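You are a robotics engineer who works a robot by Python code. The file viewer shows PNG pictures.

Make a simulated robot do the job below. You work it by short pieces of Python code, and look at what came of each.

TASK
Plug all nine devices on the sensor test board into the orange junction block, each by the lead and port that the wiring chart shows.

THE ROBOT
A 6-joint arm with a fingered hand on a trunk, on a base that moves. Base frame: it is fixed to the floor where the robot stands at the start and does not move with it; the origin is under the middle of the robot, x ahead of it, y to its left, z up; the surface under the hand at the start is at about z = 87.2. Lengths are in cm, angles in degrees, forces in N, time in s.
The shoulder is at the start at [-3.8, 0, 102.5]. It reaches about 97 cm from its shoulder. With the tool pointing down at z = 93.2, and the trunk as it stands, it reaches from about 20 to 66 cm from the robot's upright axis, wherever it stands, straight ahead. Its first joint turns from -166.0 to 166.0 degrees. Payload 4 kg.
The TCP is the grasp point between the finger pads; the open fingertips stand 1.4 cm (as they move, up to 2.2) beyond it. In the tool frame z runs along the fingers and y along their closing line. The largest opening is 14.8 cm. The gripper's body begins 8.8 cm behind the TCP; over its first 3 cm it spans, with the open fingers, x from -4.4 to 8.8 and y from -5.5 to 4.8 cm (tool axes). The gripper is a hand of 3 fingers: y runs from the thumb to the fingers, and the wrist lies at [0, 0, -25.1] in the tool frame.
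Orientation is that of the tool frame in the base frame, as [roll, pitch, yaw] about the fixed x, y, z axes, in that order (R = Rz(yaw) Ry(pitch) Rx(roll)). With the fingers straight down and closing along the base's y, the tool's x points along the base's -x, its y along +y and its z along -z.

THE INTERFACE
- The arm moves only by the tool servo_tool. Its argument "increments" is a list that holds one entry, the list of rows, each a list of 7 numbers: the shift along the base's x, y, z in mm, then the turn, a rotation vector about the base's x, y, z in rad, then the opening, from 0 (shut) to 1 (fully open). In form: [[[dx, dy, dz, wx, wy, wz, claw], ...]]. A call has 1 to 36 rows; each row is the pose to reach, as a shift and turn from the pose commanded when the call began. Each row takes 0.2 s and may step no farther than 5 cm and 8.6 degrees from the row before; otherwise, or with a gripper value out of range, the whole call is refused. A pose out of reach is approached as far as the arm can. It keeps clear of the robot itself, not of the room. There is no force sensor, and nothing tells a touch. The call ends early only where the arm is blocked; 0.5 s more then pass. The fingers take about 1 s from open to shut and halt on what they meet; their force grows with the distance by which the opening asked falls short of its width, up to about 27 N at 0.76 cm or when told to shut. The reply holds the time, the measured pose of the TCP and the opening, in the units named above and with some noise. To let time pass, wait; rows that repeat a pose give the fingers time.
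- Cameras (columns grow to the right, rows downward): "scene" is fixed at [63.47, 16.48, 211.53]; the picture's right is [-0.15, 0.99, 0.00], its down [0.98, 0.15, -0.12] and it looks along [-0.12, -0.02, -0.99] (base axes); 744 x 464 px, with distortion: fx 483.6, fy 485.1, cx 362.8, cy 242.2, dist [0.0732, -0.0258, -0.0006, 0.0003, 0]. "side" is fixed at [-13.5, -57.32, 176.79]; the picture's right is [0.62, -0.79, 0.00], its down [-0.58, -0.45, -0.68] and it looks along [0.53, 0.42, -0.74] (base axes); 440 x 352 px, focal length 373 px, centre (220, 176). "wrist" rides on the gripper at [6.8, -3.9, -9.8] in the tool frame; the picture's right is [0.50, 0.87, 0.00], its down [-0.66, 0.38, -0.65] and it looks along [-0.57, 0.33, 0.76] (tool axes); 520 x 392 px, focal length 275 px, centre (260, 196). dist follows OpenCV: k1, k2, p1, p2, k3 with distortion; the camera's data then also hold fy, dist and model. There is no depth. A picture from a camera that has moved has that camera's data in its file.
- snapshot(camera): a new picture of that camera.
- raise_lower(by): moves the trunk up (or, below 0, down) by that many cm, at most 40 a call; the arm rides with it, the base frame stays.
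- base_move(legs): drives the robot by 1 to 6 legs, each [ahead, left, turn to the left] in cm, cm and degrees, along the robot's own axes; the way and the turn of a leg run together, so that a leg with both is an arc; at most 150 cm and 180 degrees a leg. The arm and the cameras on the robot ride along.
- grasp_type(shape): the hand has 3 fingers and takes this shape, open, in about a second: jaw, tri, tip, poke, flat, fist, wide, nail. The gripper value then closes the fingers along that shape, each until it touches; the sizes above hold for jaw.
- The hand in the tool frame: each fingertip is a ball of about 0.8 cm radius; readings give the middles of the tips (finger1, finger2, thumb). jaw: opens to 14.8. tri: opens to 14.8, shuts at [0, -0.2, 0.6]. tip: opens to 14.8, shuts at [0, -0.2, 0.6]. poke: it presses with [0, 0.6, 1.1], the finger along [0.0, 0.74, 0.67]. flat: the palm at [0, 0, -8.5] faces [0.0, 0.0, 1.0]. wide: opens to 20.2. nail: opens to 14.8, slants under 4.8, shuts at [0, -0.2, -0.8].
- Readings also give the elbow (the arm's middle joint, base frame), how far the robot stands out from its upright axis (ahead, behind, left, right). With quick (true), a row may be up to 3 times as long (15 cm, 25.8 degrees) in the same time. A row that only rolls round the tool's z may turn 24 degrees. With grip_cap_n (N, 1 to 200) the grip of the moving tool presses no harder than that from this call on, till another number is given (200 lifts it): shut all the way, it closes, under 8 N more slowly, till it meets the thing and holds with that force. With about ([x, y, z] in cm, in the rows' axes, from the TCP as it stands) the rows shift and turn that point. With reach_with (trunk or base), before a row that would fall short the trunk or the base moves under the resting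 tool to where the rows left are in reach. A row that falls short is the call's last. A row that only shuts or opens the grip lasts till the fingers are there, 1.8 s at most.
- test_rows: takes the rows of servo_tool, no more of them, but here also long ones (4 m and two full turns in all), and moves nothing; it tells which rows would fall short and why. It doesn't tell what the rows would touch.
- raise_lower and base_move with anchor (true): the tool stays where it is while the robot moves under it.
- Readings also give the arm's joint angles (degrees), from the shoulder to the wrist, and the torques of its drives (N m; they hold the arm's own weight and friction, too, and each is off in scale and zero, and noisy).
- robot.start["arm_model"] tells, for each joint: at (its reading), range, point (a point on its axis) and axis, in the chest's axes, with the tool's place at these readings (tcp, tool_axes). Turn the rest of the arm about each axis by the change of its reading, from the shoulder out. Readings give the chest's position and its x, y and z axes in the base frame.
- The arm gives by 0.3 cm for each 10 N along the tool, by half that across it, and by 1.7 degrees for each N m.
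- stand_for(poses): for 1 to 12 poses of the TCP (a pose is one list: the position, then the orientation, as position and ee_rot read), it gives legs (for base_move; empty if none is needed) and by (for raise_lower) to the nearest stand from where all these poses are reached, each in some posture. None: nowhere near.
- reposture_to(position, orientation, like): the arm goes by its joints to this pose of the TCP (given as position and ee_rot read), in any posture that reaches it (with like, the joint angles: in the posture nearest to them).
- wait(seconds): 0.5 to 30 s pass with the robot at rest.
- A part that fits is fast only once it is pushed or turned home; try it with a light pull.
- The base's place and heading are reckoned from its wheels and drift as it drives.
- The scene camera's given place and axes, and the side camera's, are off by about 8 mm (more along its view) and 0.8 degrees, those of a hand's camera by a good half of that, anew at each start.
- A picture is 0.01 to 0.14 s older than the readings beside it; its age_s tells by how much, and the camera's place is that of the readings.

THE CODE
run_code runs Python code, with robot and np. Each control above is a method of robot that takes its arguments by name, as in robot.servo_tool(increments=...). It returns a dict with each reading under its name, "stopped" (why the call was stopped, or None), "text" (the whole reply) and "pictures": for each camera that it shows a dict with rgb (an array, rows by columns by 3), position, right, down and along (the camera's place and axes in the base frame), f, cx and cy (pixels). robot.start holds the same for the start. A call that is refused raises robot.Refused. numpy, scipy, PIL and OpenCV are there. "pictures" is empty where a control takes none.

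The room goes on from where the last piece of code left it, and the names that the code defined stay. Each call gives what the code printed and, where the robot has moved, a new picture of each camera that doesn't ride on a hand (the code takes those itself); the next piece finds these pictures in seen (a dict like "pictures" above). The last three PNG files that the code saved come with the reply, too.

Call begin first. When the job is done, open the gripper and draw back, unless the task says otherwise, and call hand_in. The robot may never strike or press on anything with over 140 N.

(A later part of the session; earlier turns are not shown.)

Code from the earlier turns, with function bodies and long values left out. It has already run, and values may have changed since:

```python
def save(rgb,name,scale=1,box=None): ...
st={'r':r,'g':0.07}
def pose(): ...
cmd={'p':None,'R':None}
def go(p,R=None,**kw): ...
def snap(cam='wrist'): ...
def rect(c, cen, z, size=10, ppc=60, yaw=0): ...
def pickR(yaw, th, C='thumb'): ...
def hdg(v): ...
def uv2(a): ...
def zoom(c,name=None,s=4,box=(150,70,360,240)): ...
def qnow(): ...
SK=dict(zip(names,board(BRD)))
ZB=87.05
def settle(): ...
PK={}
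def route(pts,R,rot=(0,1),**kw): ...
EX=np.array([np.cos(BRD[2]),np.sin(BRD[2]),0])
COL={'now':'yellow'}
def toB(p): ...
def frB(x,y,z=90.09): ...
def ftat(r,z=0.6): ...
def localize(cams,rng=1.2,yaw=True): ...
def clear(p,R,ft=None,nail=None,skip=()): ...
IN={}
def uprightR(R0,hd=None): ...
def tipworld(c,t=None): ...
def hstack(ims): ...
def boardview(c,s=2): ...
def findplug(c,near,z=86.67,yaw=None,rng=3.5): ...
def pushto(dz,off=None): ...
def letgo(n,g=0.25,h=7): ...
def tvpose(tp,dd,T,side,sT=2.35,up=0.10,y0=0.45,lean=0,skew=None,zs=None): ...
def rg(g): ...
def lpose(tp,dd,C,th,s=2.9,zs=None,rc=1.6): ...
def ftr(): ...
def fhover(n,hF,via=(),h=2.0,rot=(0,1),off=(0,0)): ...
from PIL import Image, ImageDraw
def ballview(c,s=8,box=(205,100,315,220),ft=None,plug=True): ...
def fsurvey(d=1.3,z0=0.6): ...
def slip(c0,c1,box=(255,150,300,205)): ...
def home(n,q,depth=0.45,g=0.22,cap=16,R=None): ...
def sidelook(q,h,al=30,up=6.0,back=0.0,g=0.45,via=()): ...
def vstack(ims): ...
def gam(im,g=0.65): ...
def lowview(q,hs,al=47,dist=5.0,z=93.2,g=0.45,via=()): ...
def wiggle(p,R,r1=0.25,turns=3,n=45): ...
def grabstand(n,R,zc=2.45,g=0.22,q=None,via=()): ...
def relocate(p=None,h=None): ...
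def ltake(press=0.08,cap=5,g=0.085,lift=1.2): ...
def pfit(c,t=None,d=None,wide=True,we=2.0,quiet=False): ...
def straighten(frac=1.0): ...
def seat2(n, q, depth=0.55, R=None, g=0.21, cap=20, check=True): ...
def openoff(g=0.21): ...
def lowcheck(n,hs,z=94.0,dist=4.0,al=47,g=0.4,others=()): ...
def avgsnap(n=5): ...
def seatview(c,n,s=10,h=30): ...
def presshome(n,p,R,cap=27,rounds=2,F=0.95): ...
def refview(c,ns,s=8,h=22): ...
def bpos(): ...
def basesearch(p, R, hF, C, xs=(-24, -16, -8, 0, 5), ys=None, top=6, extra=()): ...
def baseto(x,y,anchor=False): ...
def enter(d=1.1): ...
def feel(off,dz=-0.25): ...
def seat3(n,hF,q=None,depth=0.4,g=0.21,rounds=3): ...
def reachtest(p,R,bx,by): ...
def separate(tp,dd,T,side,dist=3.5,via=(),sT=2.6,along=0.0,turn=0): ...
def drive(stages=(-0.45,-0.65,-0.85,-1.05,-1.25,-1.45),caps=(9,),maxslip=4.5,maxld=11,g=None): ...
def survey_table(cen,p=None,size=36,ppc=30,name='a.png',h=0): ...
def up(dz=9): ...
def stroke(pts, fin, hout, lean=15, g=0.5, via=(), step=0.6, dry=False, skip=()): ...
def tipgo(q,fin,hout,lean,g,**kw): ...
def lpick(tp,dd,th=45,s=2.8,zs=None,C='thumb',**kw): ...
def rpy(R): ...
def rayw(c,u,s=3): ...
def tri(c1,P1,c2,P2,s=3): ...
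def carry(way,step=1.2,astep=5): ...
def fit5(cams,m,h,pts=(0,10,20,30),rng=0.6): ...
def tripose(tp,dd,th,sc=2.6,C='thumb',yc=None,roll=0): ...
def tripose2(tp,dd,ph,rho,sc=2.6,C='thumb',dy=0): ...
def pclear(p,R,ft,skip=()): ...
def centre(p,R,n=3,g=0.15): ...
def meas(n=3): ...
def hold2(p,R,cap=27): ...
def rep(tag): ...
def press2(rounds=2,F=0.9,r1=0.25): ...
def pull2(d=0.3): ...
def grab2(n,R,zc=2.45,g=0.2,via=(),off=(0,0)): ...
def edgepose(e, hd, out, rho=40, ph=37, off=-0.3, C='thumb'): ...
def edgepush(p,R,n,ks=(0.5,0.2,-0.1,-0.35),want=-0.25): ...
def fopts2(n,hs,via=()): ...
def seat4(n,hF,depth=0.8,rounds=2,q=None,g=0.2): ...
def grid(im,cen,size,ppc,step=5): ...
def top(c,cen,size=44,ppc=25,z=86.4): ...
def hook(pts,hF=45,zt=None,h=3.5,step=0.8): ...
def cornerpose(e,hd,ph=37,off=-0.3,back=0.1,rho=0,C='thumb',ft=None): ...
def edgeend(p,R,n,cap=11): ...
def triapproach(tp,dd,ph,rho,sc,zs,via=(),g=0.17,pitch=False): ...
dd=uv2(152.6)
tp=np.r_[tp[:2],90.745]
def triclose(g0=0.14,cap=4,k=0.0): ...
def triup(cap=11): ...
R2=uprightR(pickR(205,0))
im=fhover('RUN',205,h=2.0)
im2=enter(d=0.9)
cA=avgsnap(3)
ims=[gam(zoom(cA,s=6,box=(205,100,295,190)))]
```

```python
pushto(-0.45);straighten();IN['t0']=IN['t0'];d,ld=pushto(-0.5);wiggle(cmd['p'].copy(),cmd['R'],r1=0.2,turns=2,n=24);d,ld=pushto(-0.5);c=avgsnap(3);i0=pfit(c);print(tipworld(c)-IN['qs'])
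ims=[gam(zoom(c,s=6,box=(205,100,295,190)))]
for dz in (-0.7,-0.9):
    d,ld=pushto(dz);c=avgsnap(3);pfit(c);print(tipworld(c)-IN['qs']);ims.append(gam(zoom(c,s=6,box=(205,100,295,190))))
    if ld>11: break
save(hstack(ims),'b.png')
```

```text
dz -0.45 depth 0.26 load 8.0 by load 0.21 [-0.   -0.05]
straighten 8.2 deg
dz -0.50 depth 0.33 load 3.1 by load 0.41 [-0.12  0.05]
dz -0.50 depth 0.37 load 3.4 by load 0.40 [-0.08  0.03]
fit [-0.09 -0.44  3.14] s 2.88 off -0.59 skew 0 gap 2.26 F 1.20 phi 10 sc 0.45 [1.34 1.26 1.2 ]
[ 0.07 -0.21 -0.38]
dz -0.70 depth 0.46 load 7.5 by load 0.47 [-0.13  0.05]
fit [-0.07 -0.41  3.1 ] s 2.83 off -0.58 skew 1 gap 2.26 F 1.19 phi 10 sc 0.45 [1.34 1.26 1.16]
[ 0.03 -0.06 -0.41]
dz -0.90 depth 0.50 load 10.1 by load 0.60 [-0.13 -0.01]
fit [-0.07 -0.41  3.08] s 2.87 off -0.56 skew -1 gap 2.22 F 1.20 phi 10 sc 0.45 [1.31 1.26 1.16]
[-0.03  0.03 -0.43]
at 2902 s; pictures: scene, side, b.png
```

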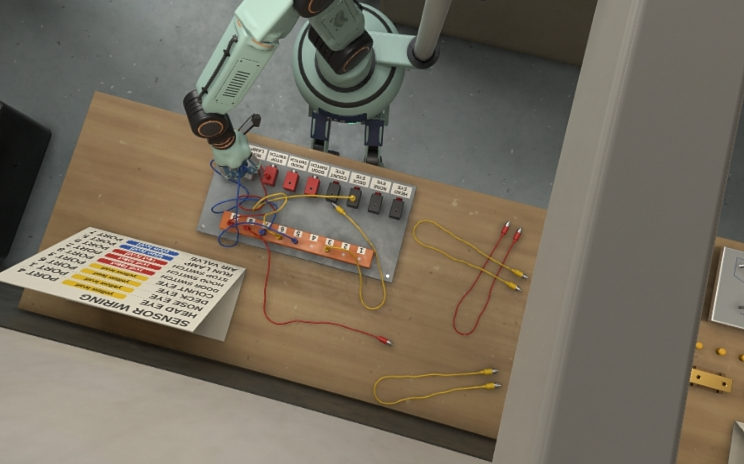

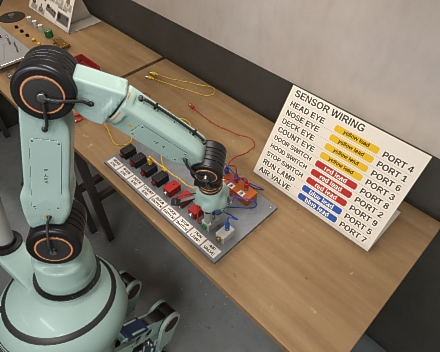

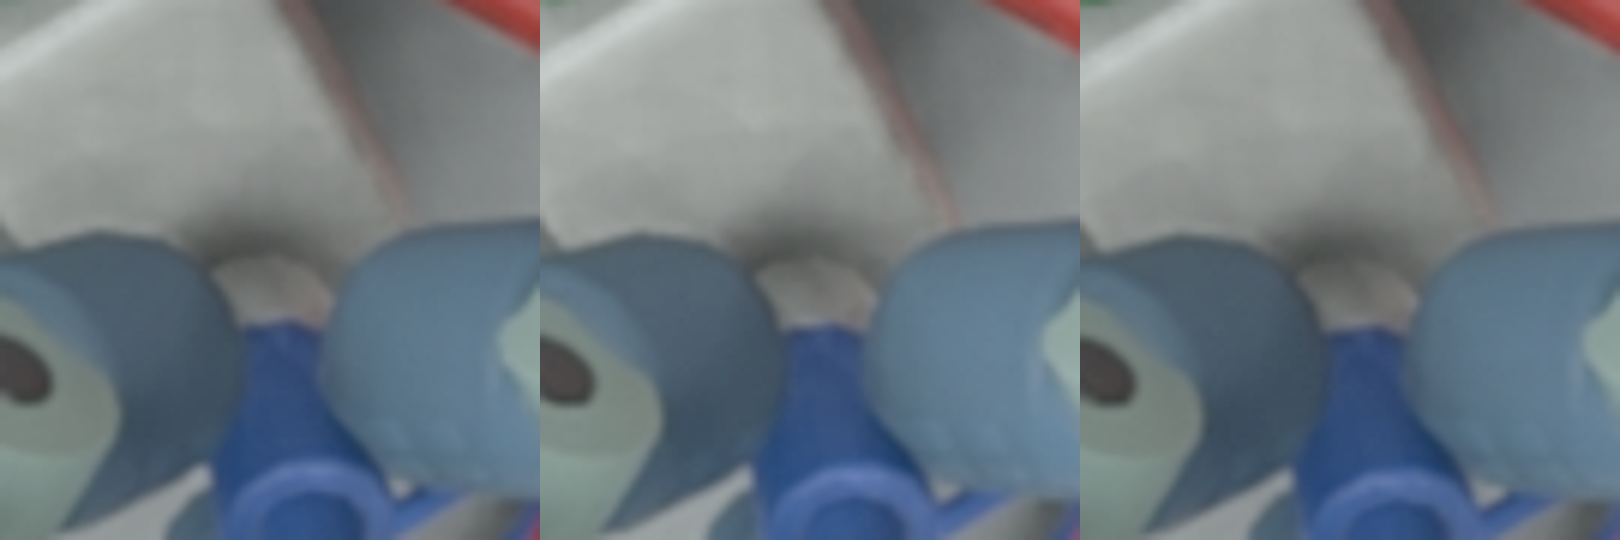

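```python
im=drive(stages=(-1.1,-1.3,-1.5,-1.65),caps=(20,),maxld=19);save(im,'b.png')
```

```text
fit [-0.05 -0.29  3.  ] s 2.70 off -0.53 skew -4 gap 2.18 F 1.09 phi 9 sc 0.43 [1.31 1.21 1.  ]
dz -1.10 depth 0.68 load 12.5 by load 0.72 [-0.11 -0.09]
    slip [0.6 0.6] s 2.69 off -0.51 skew -4 gap 2.11 F 1.12 phi 9 [1.26 1.21 1.  ] clr 1.1 tip [ 0.1  -0.06 -0.42]
dz -1.30 depth 0.94 load 9.4 by load 1.02 [-0.13 -0.16]
    slip [1.6 3.6] s 2.78 off -0.50 skew -4 gap 2.15 F 1.10 phi 9 [1.27 1.21 1.  ] clr 0.84 tip [ 0.1  -0.17 -0.79]
dz -1.50 depth 1.10 load 10.6 by load 1.18 [-0.04 -0.05]
    slip [2.  4.4] s 2.77 off -0.55 skew -3 gap 2.05 F 1.09 phi 9 [1.27 1.18 1.  ] clr 0.68 tip [ 0.1  -0.05 -0.88]
at 2906 s; pictures: scene, side, b.png
```

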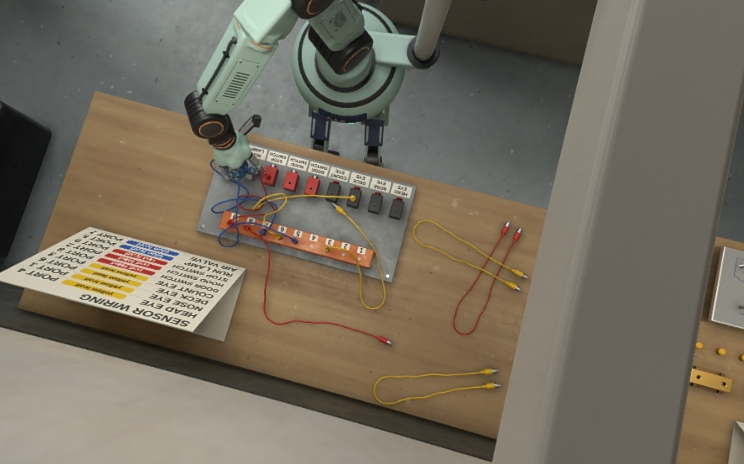

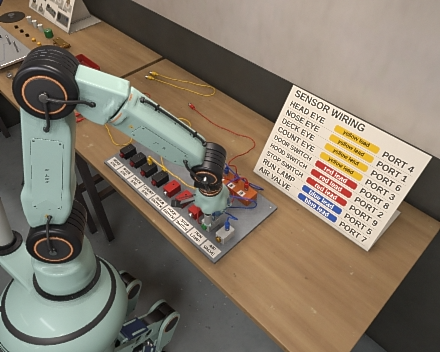

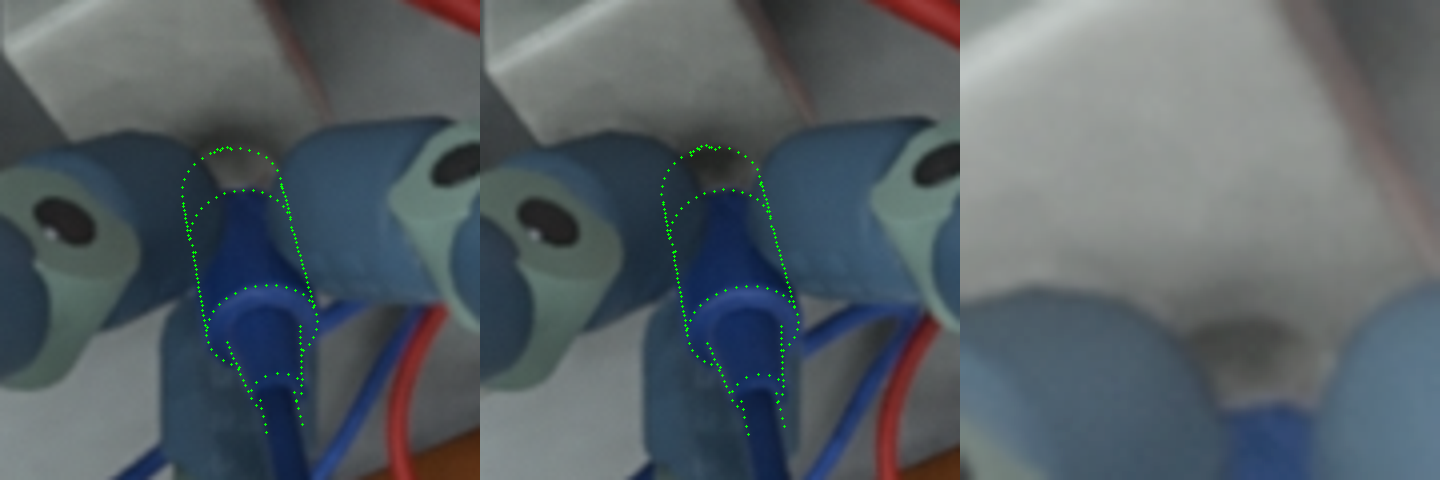

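```python
def finish(n,dz=None):
    z=cmd['p'][2]-IN['p0'][2] if dz is None else dz
    d,ld=pushto(z-0.3);wiggle(cmd['p'].copy(),cmd['R'],r1=0.2,turns=2.5,n=28);d,ld=pushto(z-0.3);print(ftr());go(cmd['p']+[0,0,0.03*ld-0.08],step=0.25,hold=1);letgo(n,g=0.22,h=7)
finish('RUN');go(cmd['p']+[0,0,2]);lowcheck('RUN',(215,200,230),z=94,dist=6,al=47,g=0.6);c=avgsnap()
save(vstack([hstack([seatview(c,n,s=8,h=28) for n in ('RUN','AIR')]),hstack([seatview(c,'STOP',s=8,h=28),refview(c,['HOOD','DOOR'],s=8,h=28)])]),'b.png');save(gam(zoom(c,s=2,box=(0,0,520,392))),'a.png')
```

```text
dz -1.80 depth 1.14 load 15.8 by load 1.33 [ 0.01 -0.03]
dz -1.80 depth 1.17 load 17.1 by load 1.29 [-0.07  0.03]
[1.24 1.17 0.98]
215 (1.16, 'AIR', 14) True
at 2932 s; pictures: scene, side, b.png, a.png
```

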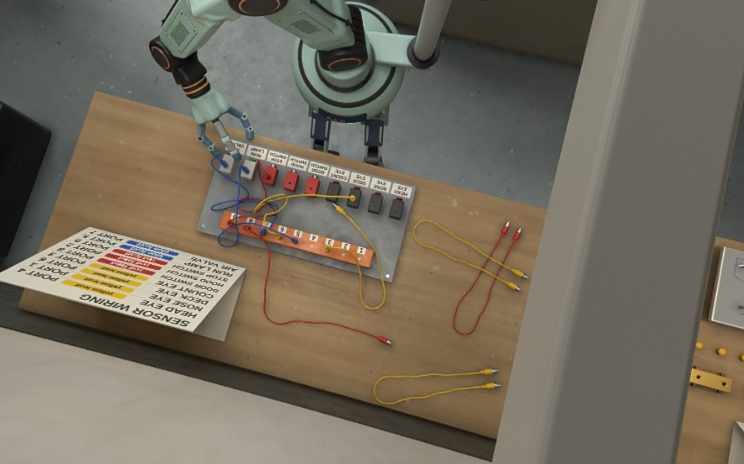

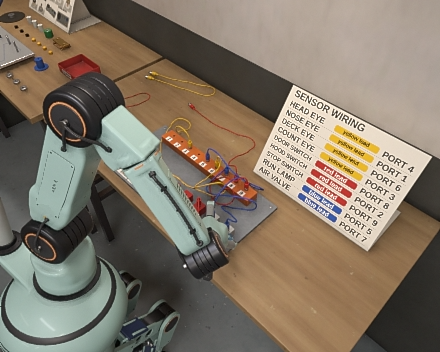

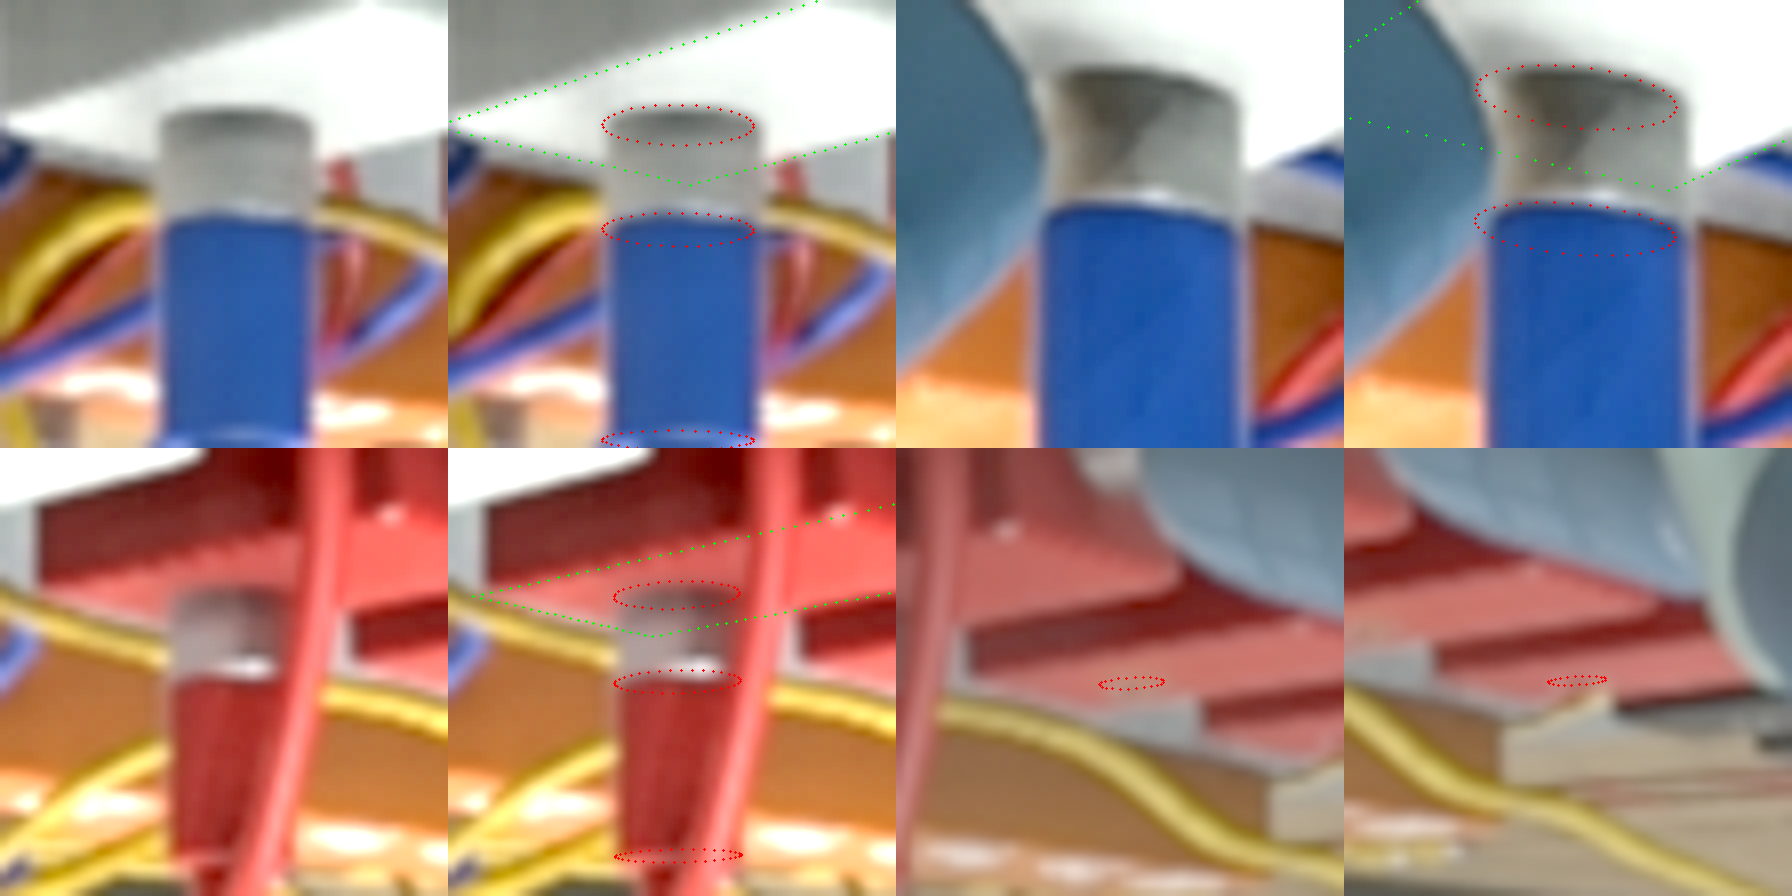

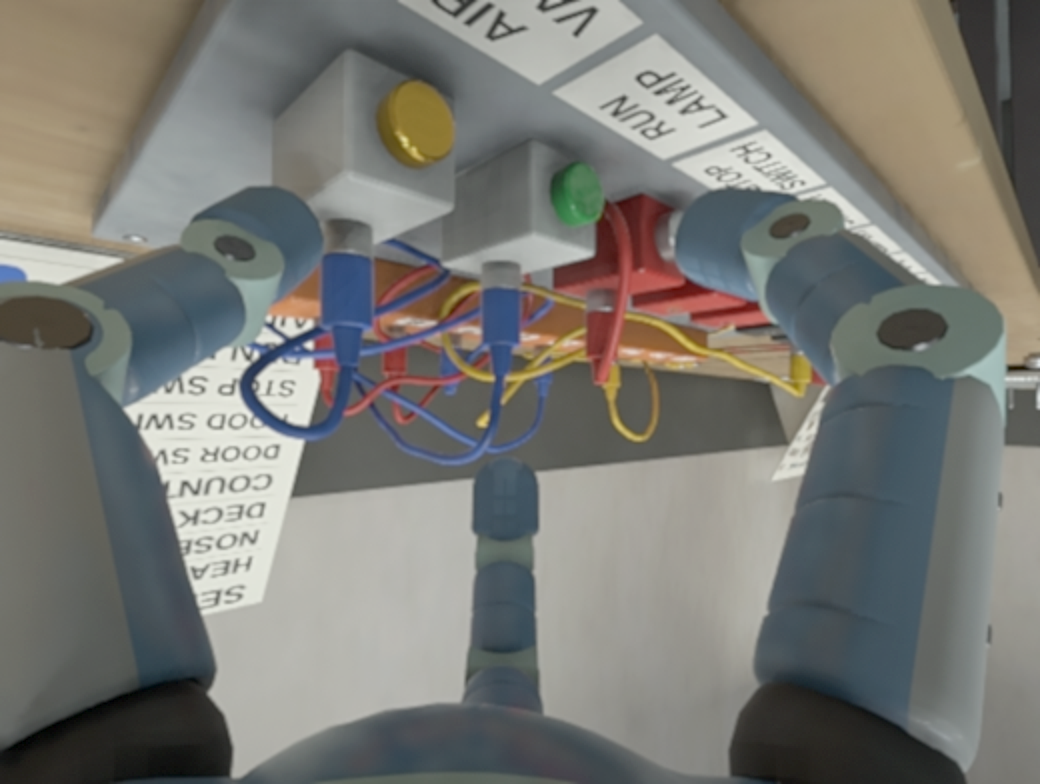

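```python
COL['now']='yellow';go(cmd['p']+[-1,-1,7]);route([[36,-12,108],frB(-9,12,101)],pickR(232,0),g=0.8);settle();c=avgsnap(3);localize([c],0.7);cA=c
tp,dd=findplug(c,(42,6.5),z=ZB+0.65,yaw=-125);print(toB(tp),toB(tp-4.6*dd));save(boardview(c,3),'b.png')
def topB(c,ex,ey,size=30,ppc=36,z=88.0):
    im=gam(rect(c,frB(ex,ey,z),z,size=size,ppc=ppc,yaw=hdg(EX)),0.8);d=ImageDraw.Draw(im);n=im.width
    for x in range(-24,30,2):
        for y in range(-40,60,2):
            u,v=(ey-y)*ppc+n/2,(ex-x)*ppc+n/2
            if 0<u<n and 0<v<n:
                d.ellipse([u-1,v-1,u+1,v+1],fill=(0,255,0))
                if v<2*ppc+1: d.text((u-5,2),str(y),fill=(0,255,0))
                if u<2*ppc+1: d.text((2,v-5),str(x),fill=(0,255,0))
    return im
save(topB(c,-5,14,z=87.5),'a.png')
```

```text
OFF 2.261282821762906 17.951923190804976 clock: 2936.9
position: [34.82, -13.69, 107.07]
ee_rot: [-149.6, 7.6, -67.7]
grip_width: 11.74
shape: tip
fingertips: [[5.86, 3.4, 0.61], [-5.7, 3.35, 0.57], [-0.08, -6.65, 0.68]]
joint angles: [55.0, -14.1, 0.0, 122.9, 42.9, 71.2, 88.0]
joint torques: [-0.95, -8.1, 0.77, -3.64, 0.66, 0.11, 0.0]
elbow: [6.72, 6.77, 139.34]
out of reach, approached as far as the arm can: row 18 (row 18: the arm would meet the robot's body; short by 0.8 cm and 7.0 degrees)
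joints allow a turn about the tool's z of: [80.0, -260.0]
trunk travel left (down, up): [-17.4, 14.3]
robot x, y, heading: [6.19, 2.5, -0.3]
stands out: [35.5, 31.3, 35.3, 29.0]
chest position: [-0.16, 2.42, 102.91]
chest axes: [[0.9821, -0.0084, -0.1879], [0.0086, 1.0, 0.0001], [0.1879, -0.0017, 0.9822]]
Traceback (most recent call last):
  File "code398", line 1, in <module>
    COL['now']='yellow';go(cmd['p']+[-1,-1,7]);route([[36,-12,108],frB(-9,12,101)],pickR(232,0),g=0.8);settle();c=avgsnap(3);localize([c],0.7);cA=c
                                               ~~~~~^^^^^^^^^^^^^^^^^^^^^^^^^^^^^^^^^^^^^^^^^^^^^^^^^^
  File "code34", line 28, in route
    return path(way,**kw)
  File "code5", line 43, in path
    print('OFF',e,ea,r['text']); sync(); raise RuntimeError('move fell short')
                                         ^^^^^^^^^^^^^^^^^^^^^^^^^^^^^^^^^^^^^
RuntimeError: move fell short
at 2937 s; pictures: scene, side
```

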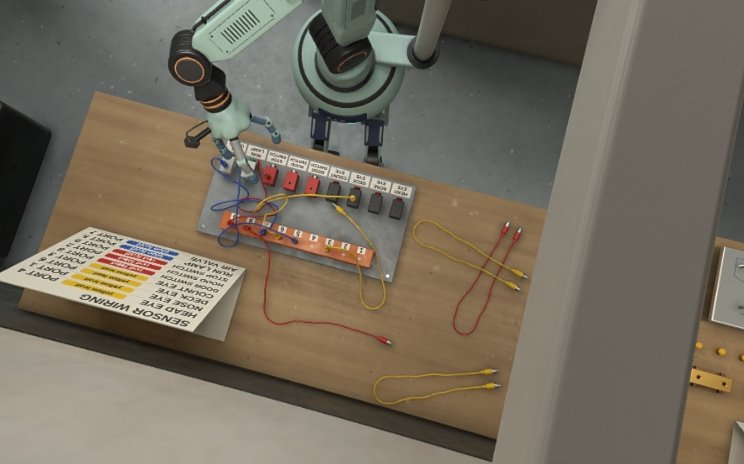

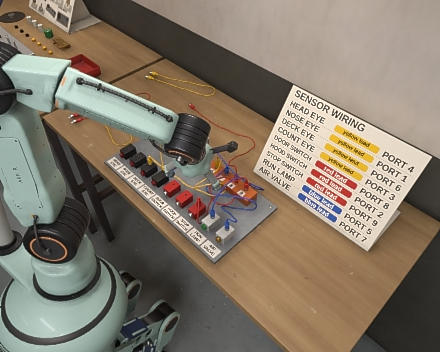

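```python
go([42,-12,105],hold=1);print(pose()[0]-cmd['p']);route([[45,-3,104],frB(-9,12,101)],pickR(232,0),g=0.8);settle();c=avgsnap(3);localize([c],0.7);cA=c
tp,dd=findplug(c,(42,6.5),z=ZB+0.65,yaw=-125);print(toB(tp),toB(tp-4.6*dd));save(boardview(c,3),'b.png')
def topB(c,ex,ey,size=30,ppc=36,z=88.0):
    im=gam(rect(c,frB(ex,ey,z),z,size=size,ppc=ppc,yaw=hdg(EX)),0.8);d=ImageDraw.Draw(im);n=im.width
    for x in range(-24,30,2):
        for y in range(-40,60,2):
            u,v=(ey-y)*ppc+n/2,(ex-x)*ppc+n/2
            if 0<u<n and 0<v<n:
                d.ellipse([u-1,v-1,u+1,v+1],fill=(0,255,0))
                if v<2*ppc+1: d.text((u-5,2),str(y),fill=(0,255,0))
                if u<2*ppc+1: d.text((2,v-5),str(x),fill=(0,255,0))
    return im
save(topB(c,-5,14,z=87.5),'a.png')
```

```text
[-0.11  0.24  0.16]
board shift [ 0.01 -0.11] yaw -0.01 n 6 res med 0.01 max 0.02
plug [39.74  3.77 87.7 ] -121.8 0.82
[-12.3    5.94  87.7 ] [-10.49  10.16  87.7 ]
at 2947 s; pictures: scene, side, b.png, a.png
```

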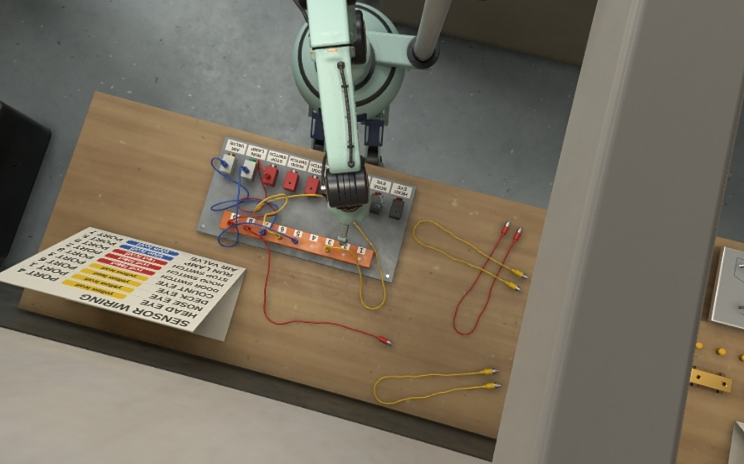

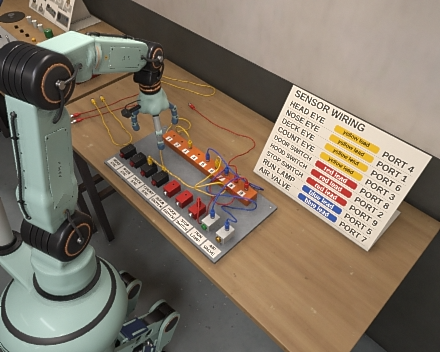

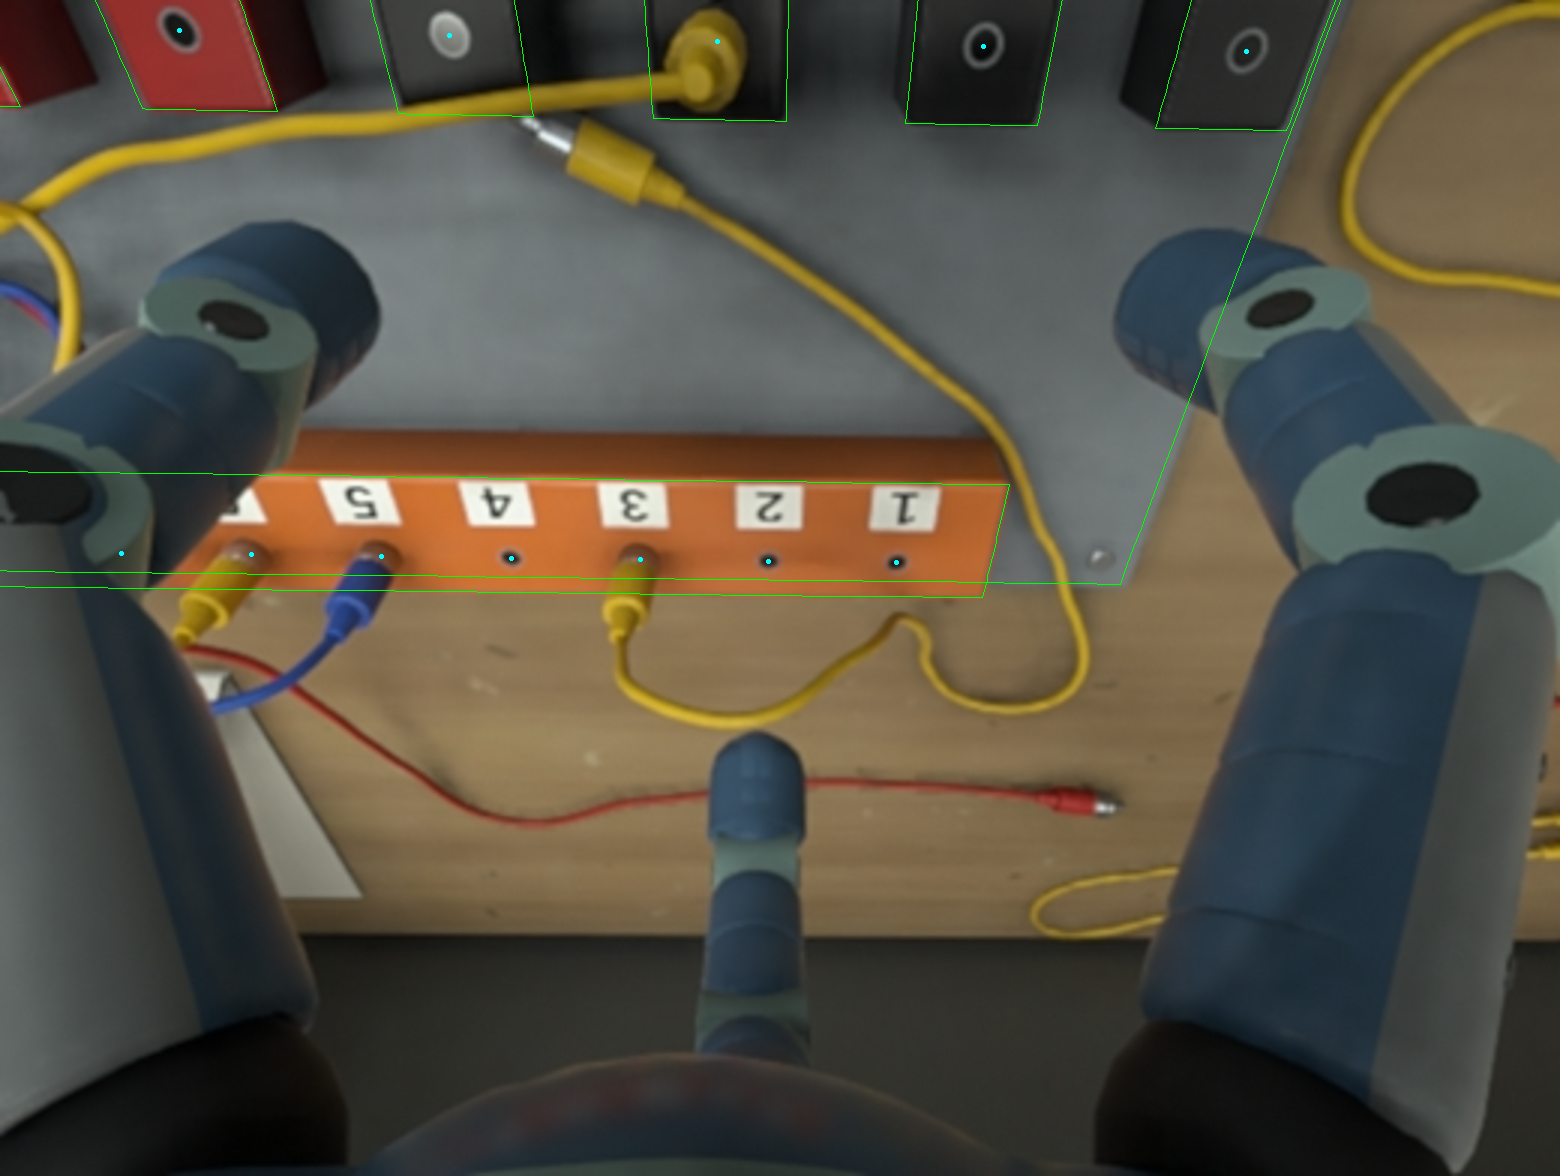

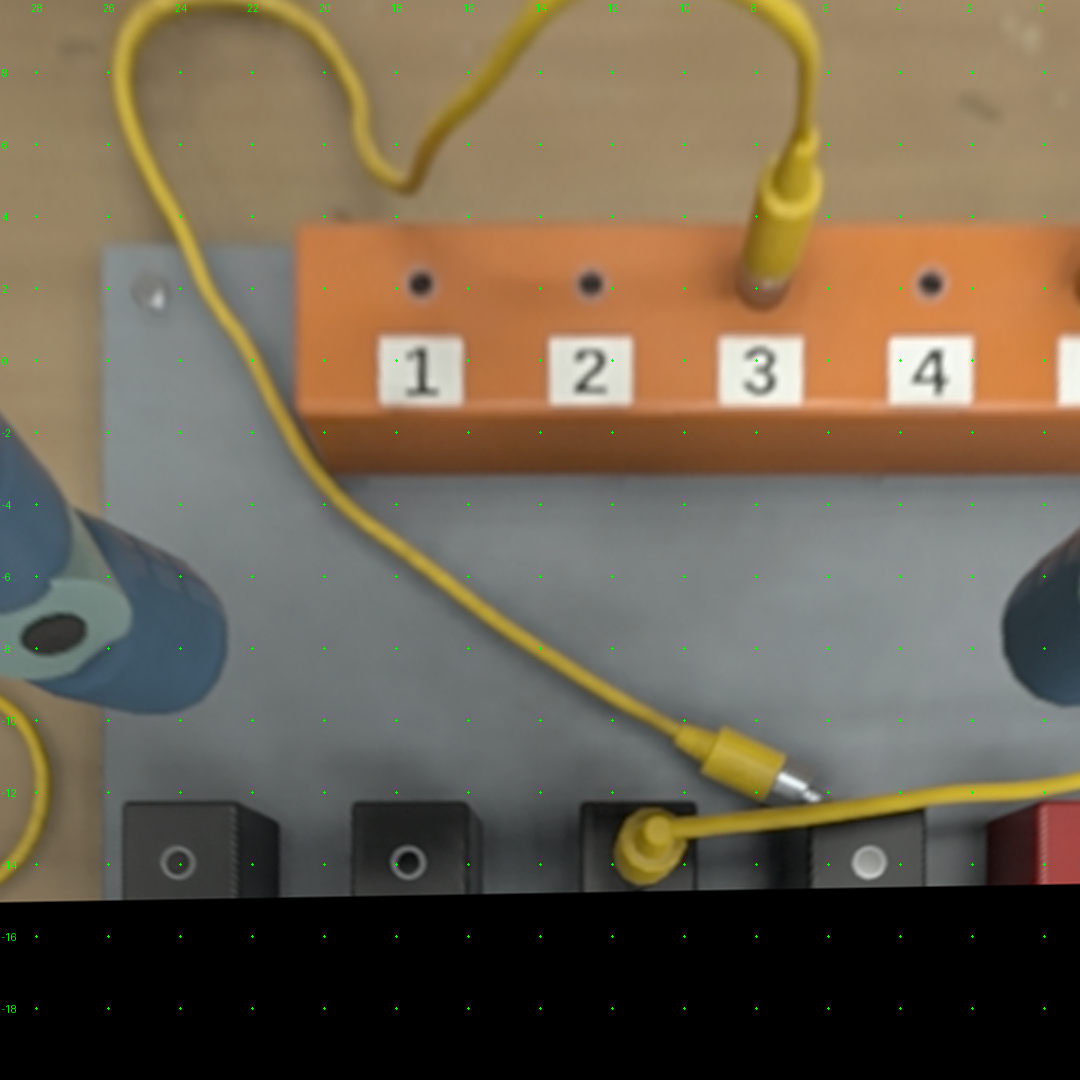

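```python
for h in (-125,-115,-105):
    print(h,[(ex,[clear(lpose(frB(ex,ey,87.7)+2.8*uv2(h),uv2(h),'thumb',44,2.8,ZB)[0]+[0,0,0.2],pickR(h,44),ftat(rg(0.15)),False,skip=('table','board'))[0] for ey in (9,12,14)]) for ex in (-10.5,-9.5,-8.5,-7.5)])
im=hook([frB(6.5,22.3)[:2],frB(6.5,26)[:2],frB(6.0,30)[:2]],hF=172)
route([frB(-7,16,101)],pickR(232,0),g=0.8);settle();c=avgsnap(3);save(topB(c,-2,18,z=87.5),'a.png');save(im,'b.png');tp,dd=findplug(c,(43,8),z=ZB+0.65,yaw=-120,rng=6);print(toB(tp-2.8*dd))
```

```text
-125 [(-10.5, [-0.51, -0.71, -0.51]), (-9.5, [-0.6, -0.6, -0.6]), (-8.5, [-1.02, -1.02, -1.02]), (-7.5, [-1.38, -1.38, -1.38])]
-115 [(-10.5, [-1.14, -1.37, -1.14]), (-9.5, [-0.16, -0.71, -0.37]), (-8.5, [-1.02, -1.02, -1.02]), (-7.5, [-1.28, -1.28, -1.28])]
-105 [(-10.5, [-1.71, -1.37, -1.71]), (-9.5, [-0.93, -1.11, -1.11]), (-8.5, [-0.54, -0.63, -0.55]), (-7.5, [-1.02, -1.02, -1.02])]
[(0.55, 'board'), (0.55, 'board'), (3.14, 'board')]
touch 0.12:-0.2 -0.01:0.9 -0.14:3.2 pose z -0.04
plug [39.49  4.84 87.7 ] -121.7 0.78
[-11.6    9.54  87.7 ]
at 2965 s; pictures: scene, side, a.png, b.png
```

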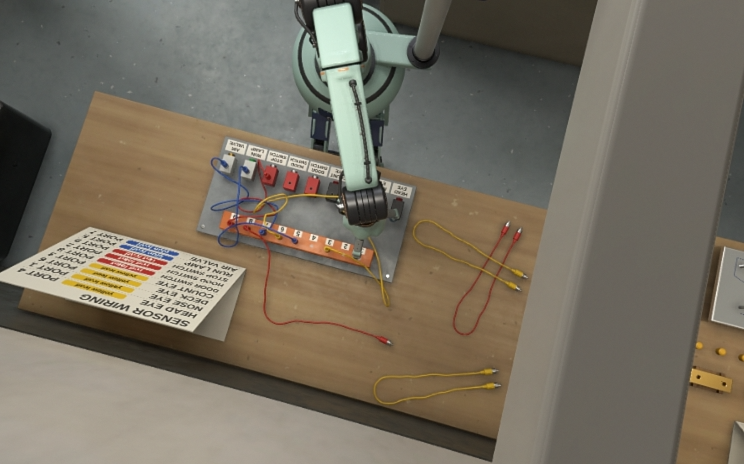

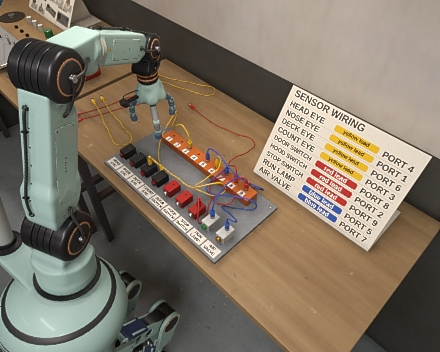

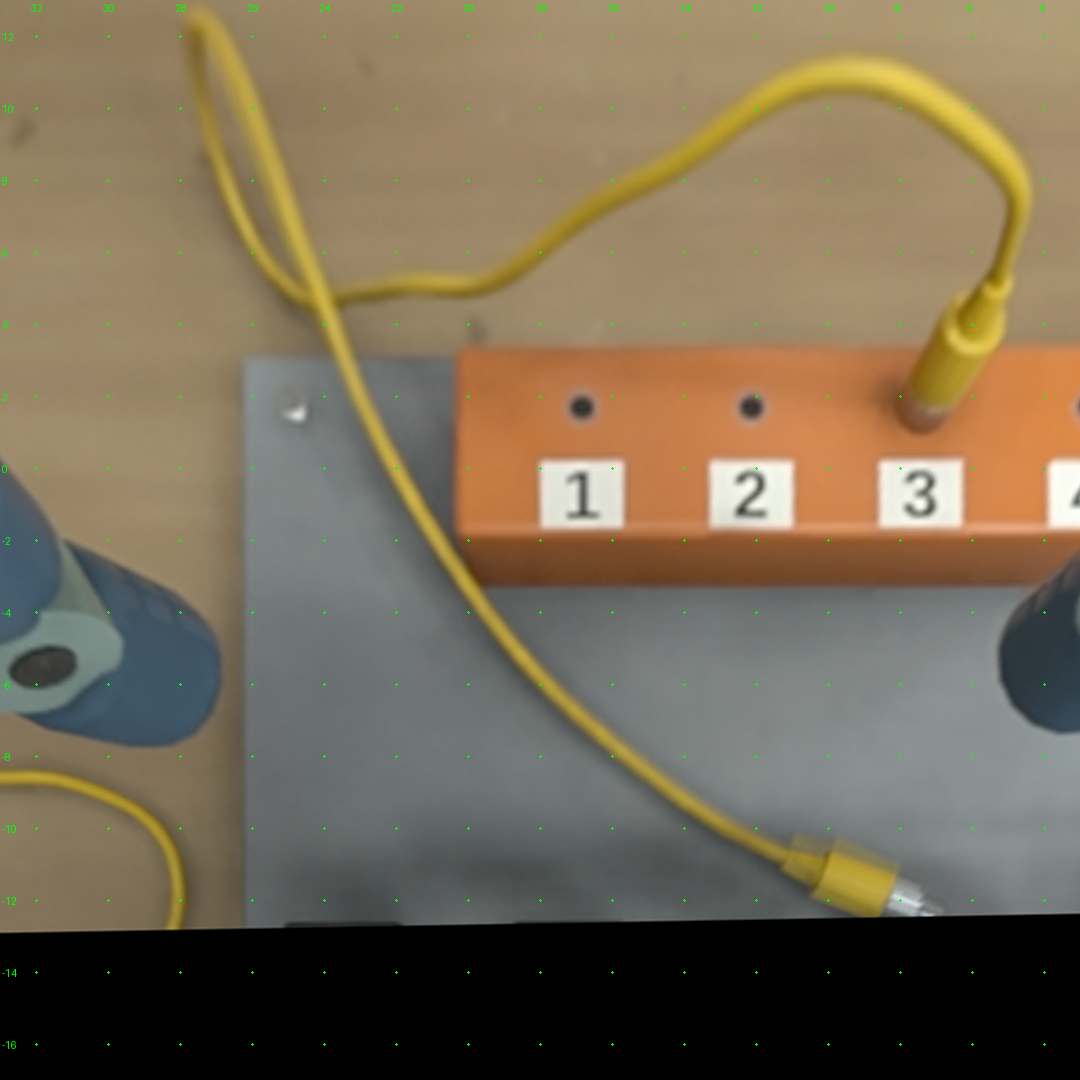

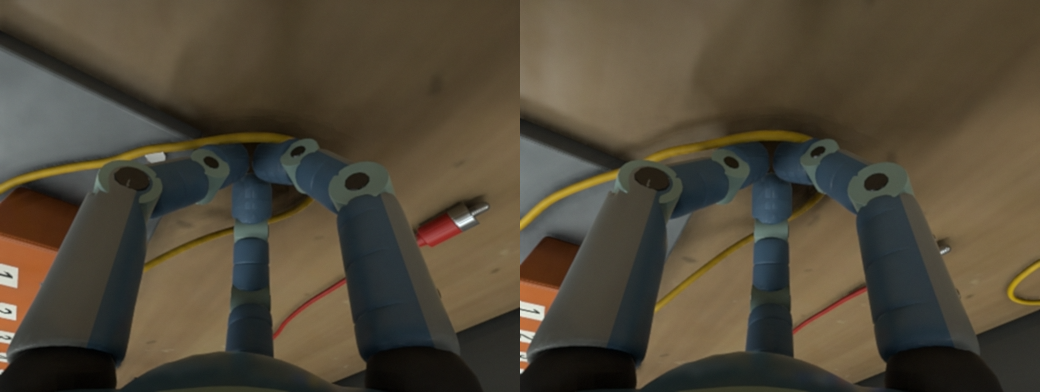

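```python
route([frB(-11,10,99)],pickR(232,0),g=0.6);settle();c=avgsnap(2);tp,dd=findplug(c,(41,7.5),z=ZB+0.65,yaw=-120,rng=4);print(toB(tp-2.3*dd));save(boardview(c,2),'b.png')
def lclr(t,d,side,zs=ZB,g=0.18):
    p,R=tvpose(t,d,'thumb',side,2.3,zs=zs);return clear(p+[0,0,.15],R,ftat(rg(g)),skip=('table','board'))[:2]
print('now',[lclr(tp,dd,s) for s in (1,-1)])
for h in (-130,-115,-100):
  for side in (1,-1):
    print(h,side,[(ex,[lclr(frB(ex,ey,87.7)+2.3*uv2(h),uv2(h),side)[0] for ey in (11,14,17,21)]) for ex in (-10,-9,-8,-7)])
```

```text
plug [39.56  4.93 87.7 ] -119.7 0.64
[-11.82   9.2   87.7 ]
now [(-0.46, 'COUNT'), (-0.87, 'DECK')]
-130 1 [(-10, [-1.23, -0.71, -1.51, 0.01]), (-9, [-0.88, -0.69, -0.88, 0.17]), (-8, [-0.17, -0.32, -0.17, 0.56]), (-7, [0.34, 0.34, 0.34, 0.34])]
-130 -1 [(-10, [-1.07, -0.51, -1.07, -1.07]), (-9, [-0.41, -0.24, -0.29, -0.29]), (-8, [0.35, 0.44, 0.44, 0.57]), (-7, [-0.37, -0.37, -0.37, 1.49])]
-115 1 [(-10, [-0.61, -1.51, -0.86, -0.34]), (-9, [-0.18, -1.13, -0.4, -0.34]), (-8, [0.52, -0.13, 0.35, 0.23]), (-7, [-0.12, -0.12, -0.12, -0.12])]
-115 -1 [(-10, [-1.5, 0.28, -1.26, -1.02]), (-9, [-1.1, 0.36, -0.41, -0.41]), (-8, [-0.1, 0.82, 0.35, 0.35]), (-7, [0.2, 0.2, 0.24, 0.94])]
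-100 1 [(-10, [0.03, -0.97, -0.08, -0.97]), (-9, [0.23, -0.17, 0.37, -0.12]), (-8, [0.49, 0.49, 0.49, 0.54]), (-7, [-0.34, -0.34, -0.34, -0.23])]
-100 -1 [(-10, [-1.25, -0.33, -1.25, -0.21]), (-9, [-0.7, -0.17, -0.41, 0.05]), (-8, [0.03, 0.48, 0.37, 0.61]), (-7, [0.09, 0.09, 0.09, 0.09])]
at 2967 s; pictures: scene, side, b.png
```

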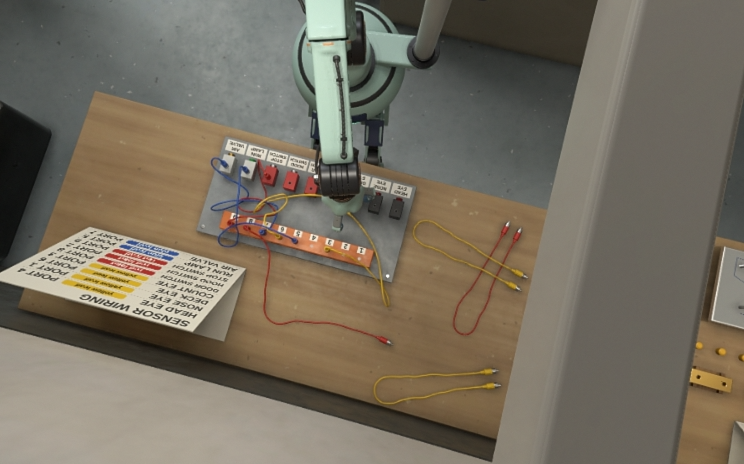

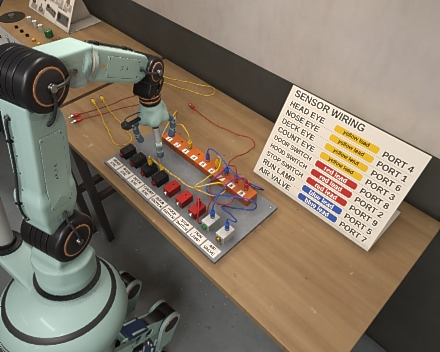

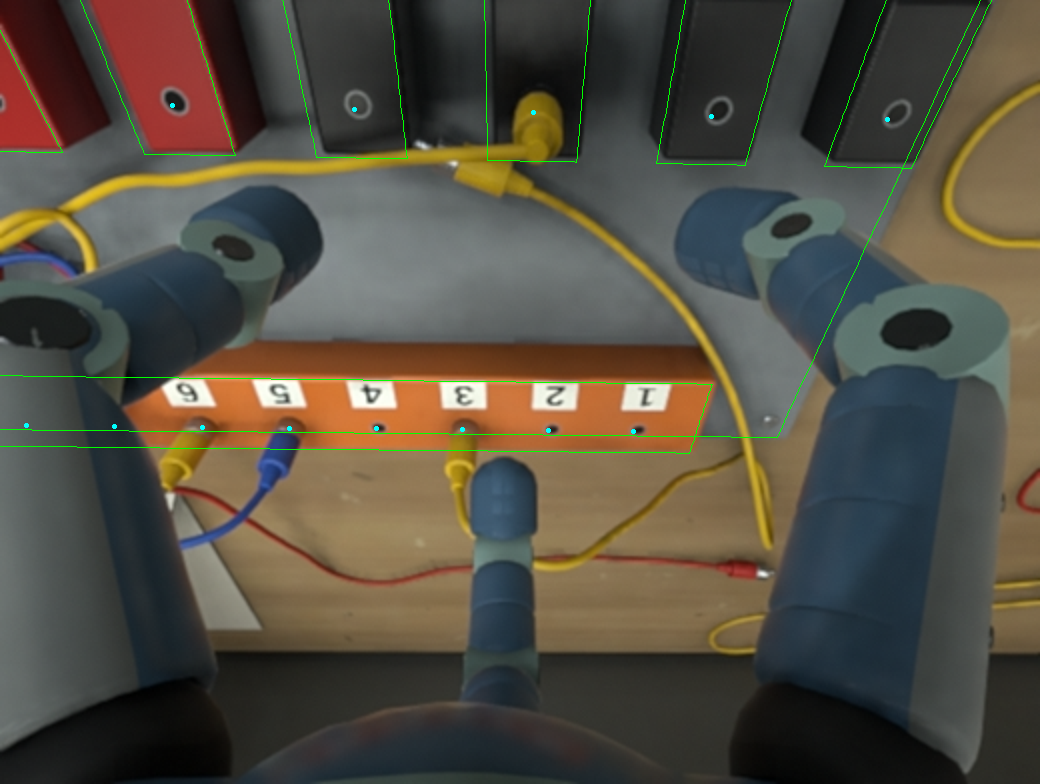

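```python
R=pickR(172,0);print([(q,clear(frB(*q,ZB+1.45),R,ftat(0.95),skip=('table','board'))) for q in ((-10.9,14.25),(-10.6,14.25),(-8.5,13.3),(-6.6,12.3))])
im=hook([frB(-10.8,14.25)[:2],frB(-8.8,13.4)[:2],frB(-6.8,12.2)[:2]],hF=172,zt=ZB+1.45,step=0.5)
route([frB(-11,11,99)],pickR(232,0),g=0.6);robot.wait(seconds=1);c=avgsnap(2);save(boardview(c,2),'a.png');save(im,'b.png');tp,dd=findplug(c,(43,7),z=ZB+0.65,yaw=-135,rng=5);print(toB(tp-2.3*dd),[lclr(tp,dd,s) for s in (1,-1)])
```

```text
[((-10.9, 14.25), (0.36, 'DECK', 16)), ((-10.6, 14.25), (0.36, 'DECK', 16)), ((-8.5, 13.3), (0.27, 'plug DECK', 19)), ((-6.6, 12.3), (0.99, 'block', 10))]
[(0.05, 'board'), (0.05, 'board'), (0.05, 'board')]
touch 0.12:1.3 -0.01:2.9 pose z 0.18
plug [43.33  2.18 87.7 ] -131.9 0.75
[-7.24  6.82 87.7 ] [(0.47, 'COUNT'), (-0.27, 'block')]
at 2984 s; pictures: scene, side, a.png, b.png
```

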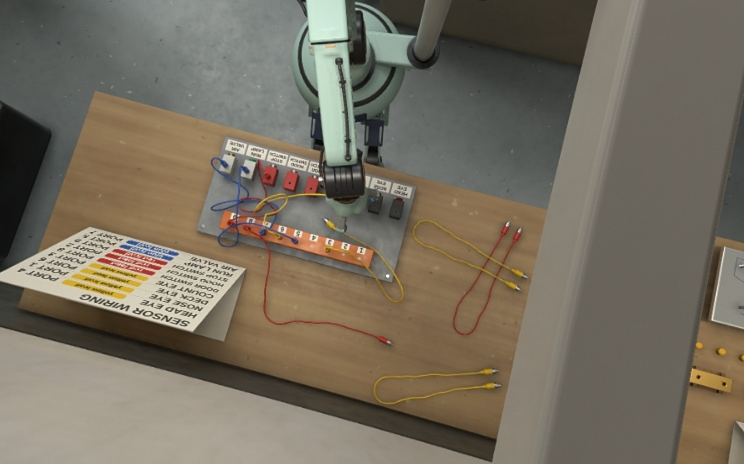

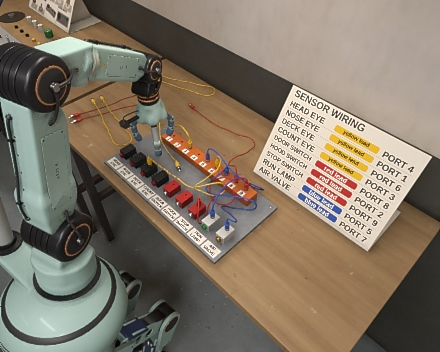

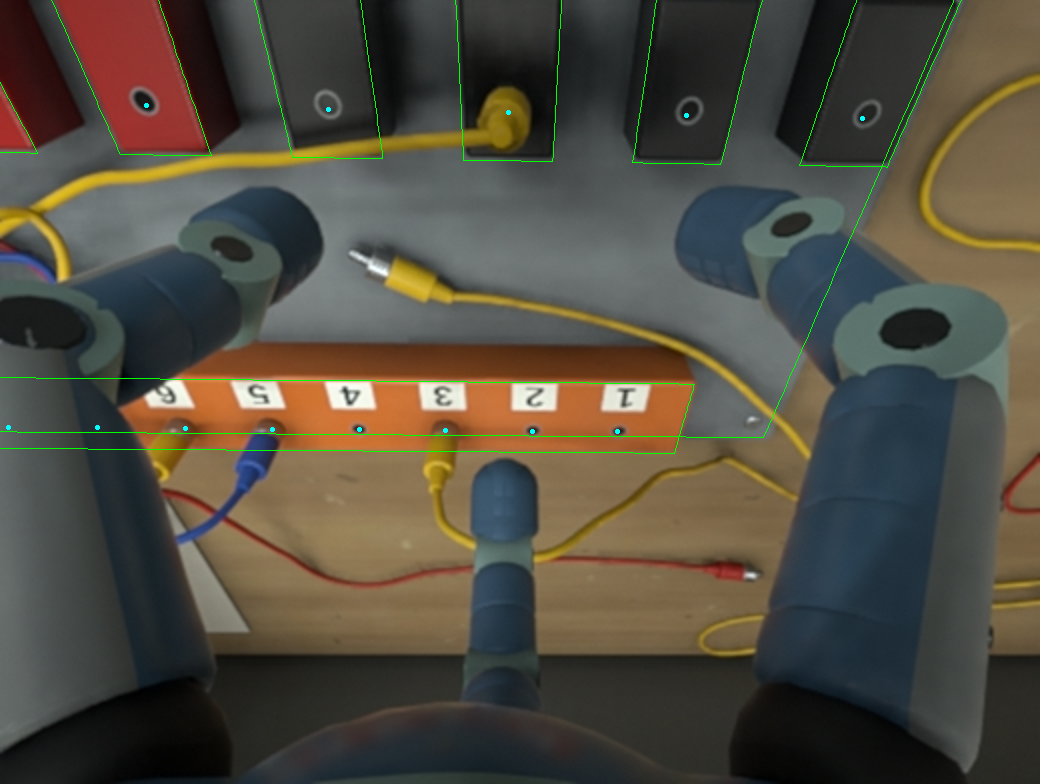

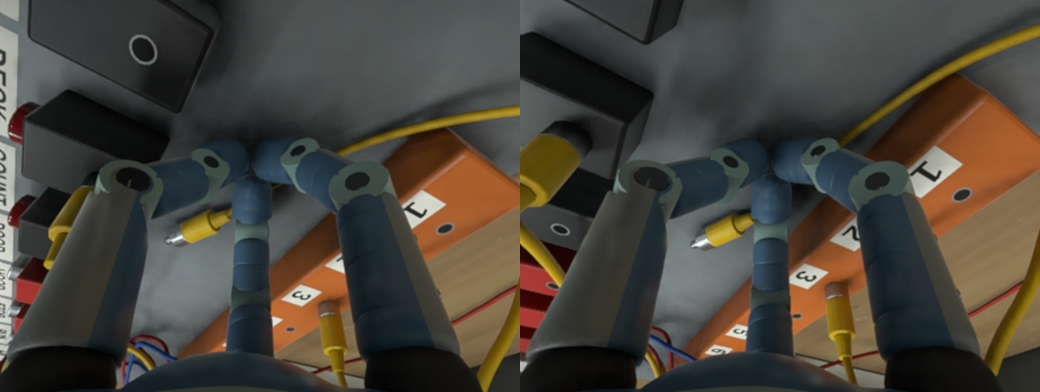

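```python
c=avgsnap(3);sc=snap('scene')
save(hstack([c['rgb'],sc['rgb']]),'a.png')
print(tp,dd,hdg(dd),toB(tp),qnow(),cmd['p'],st['r']['base'] if 'base' in st['r'] else None)
save(topB(c,-8,10),'b.png')
```

```text
[43.33  2.18 87.7 ] [-0.67 -0.74  0.  ] -131.86634400991994 [-8.5  4.9 87.7] [-11.   -3.9 115.2  -2.3  58.  -40.7] [41.77  8.58 99.  ] None
at 2984 s; pictures: a.png, b.png
```

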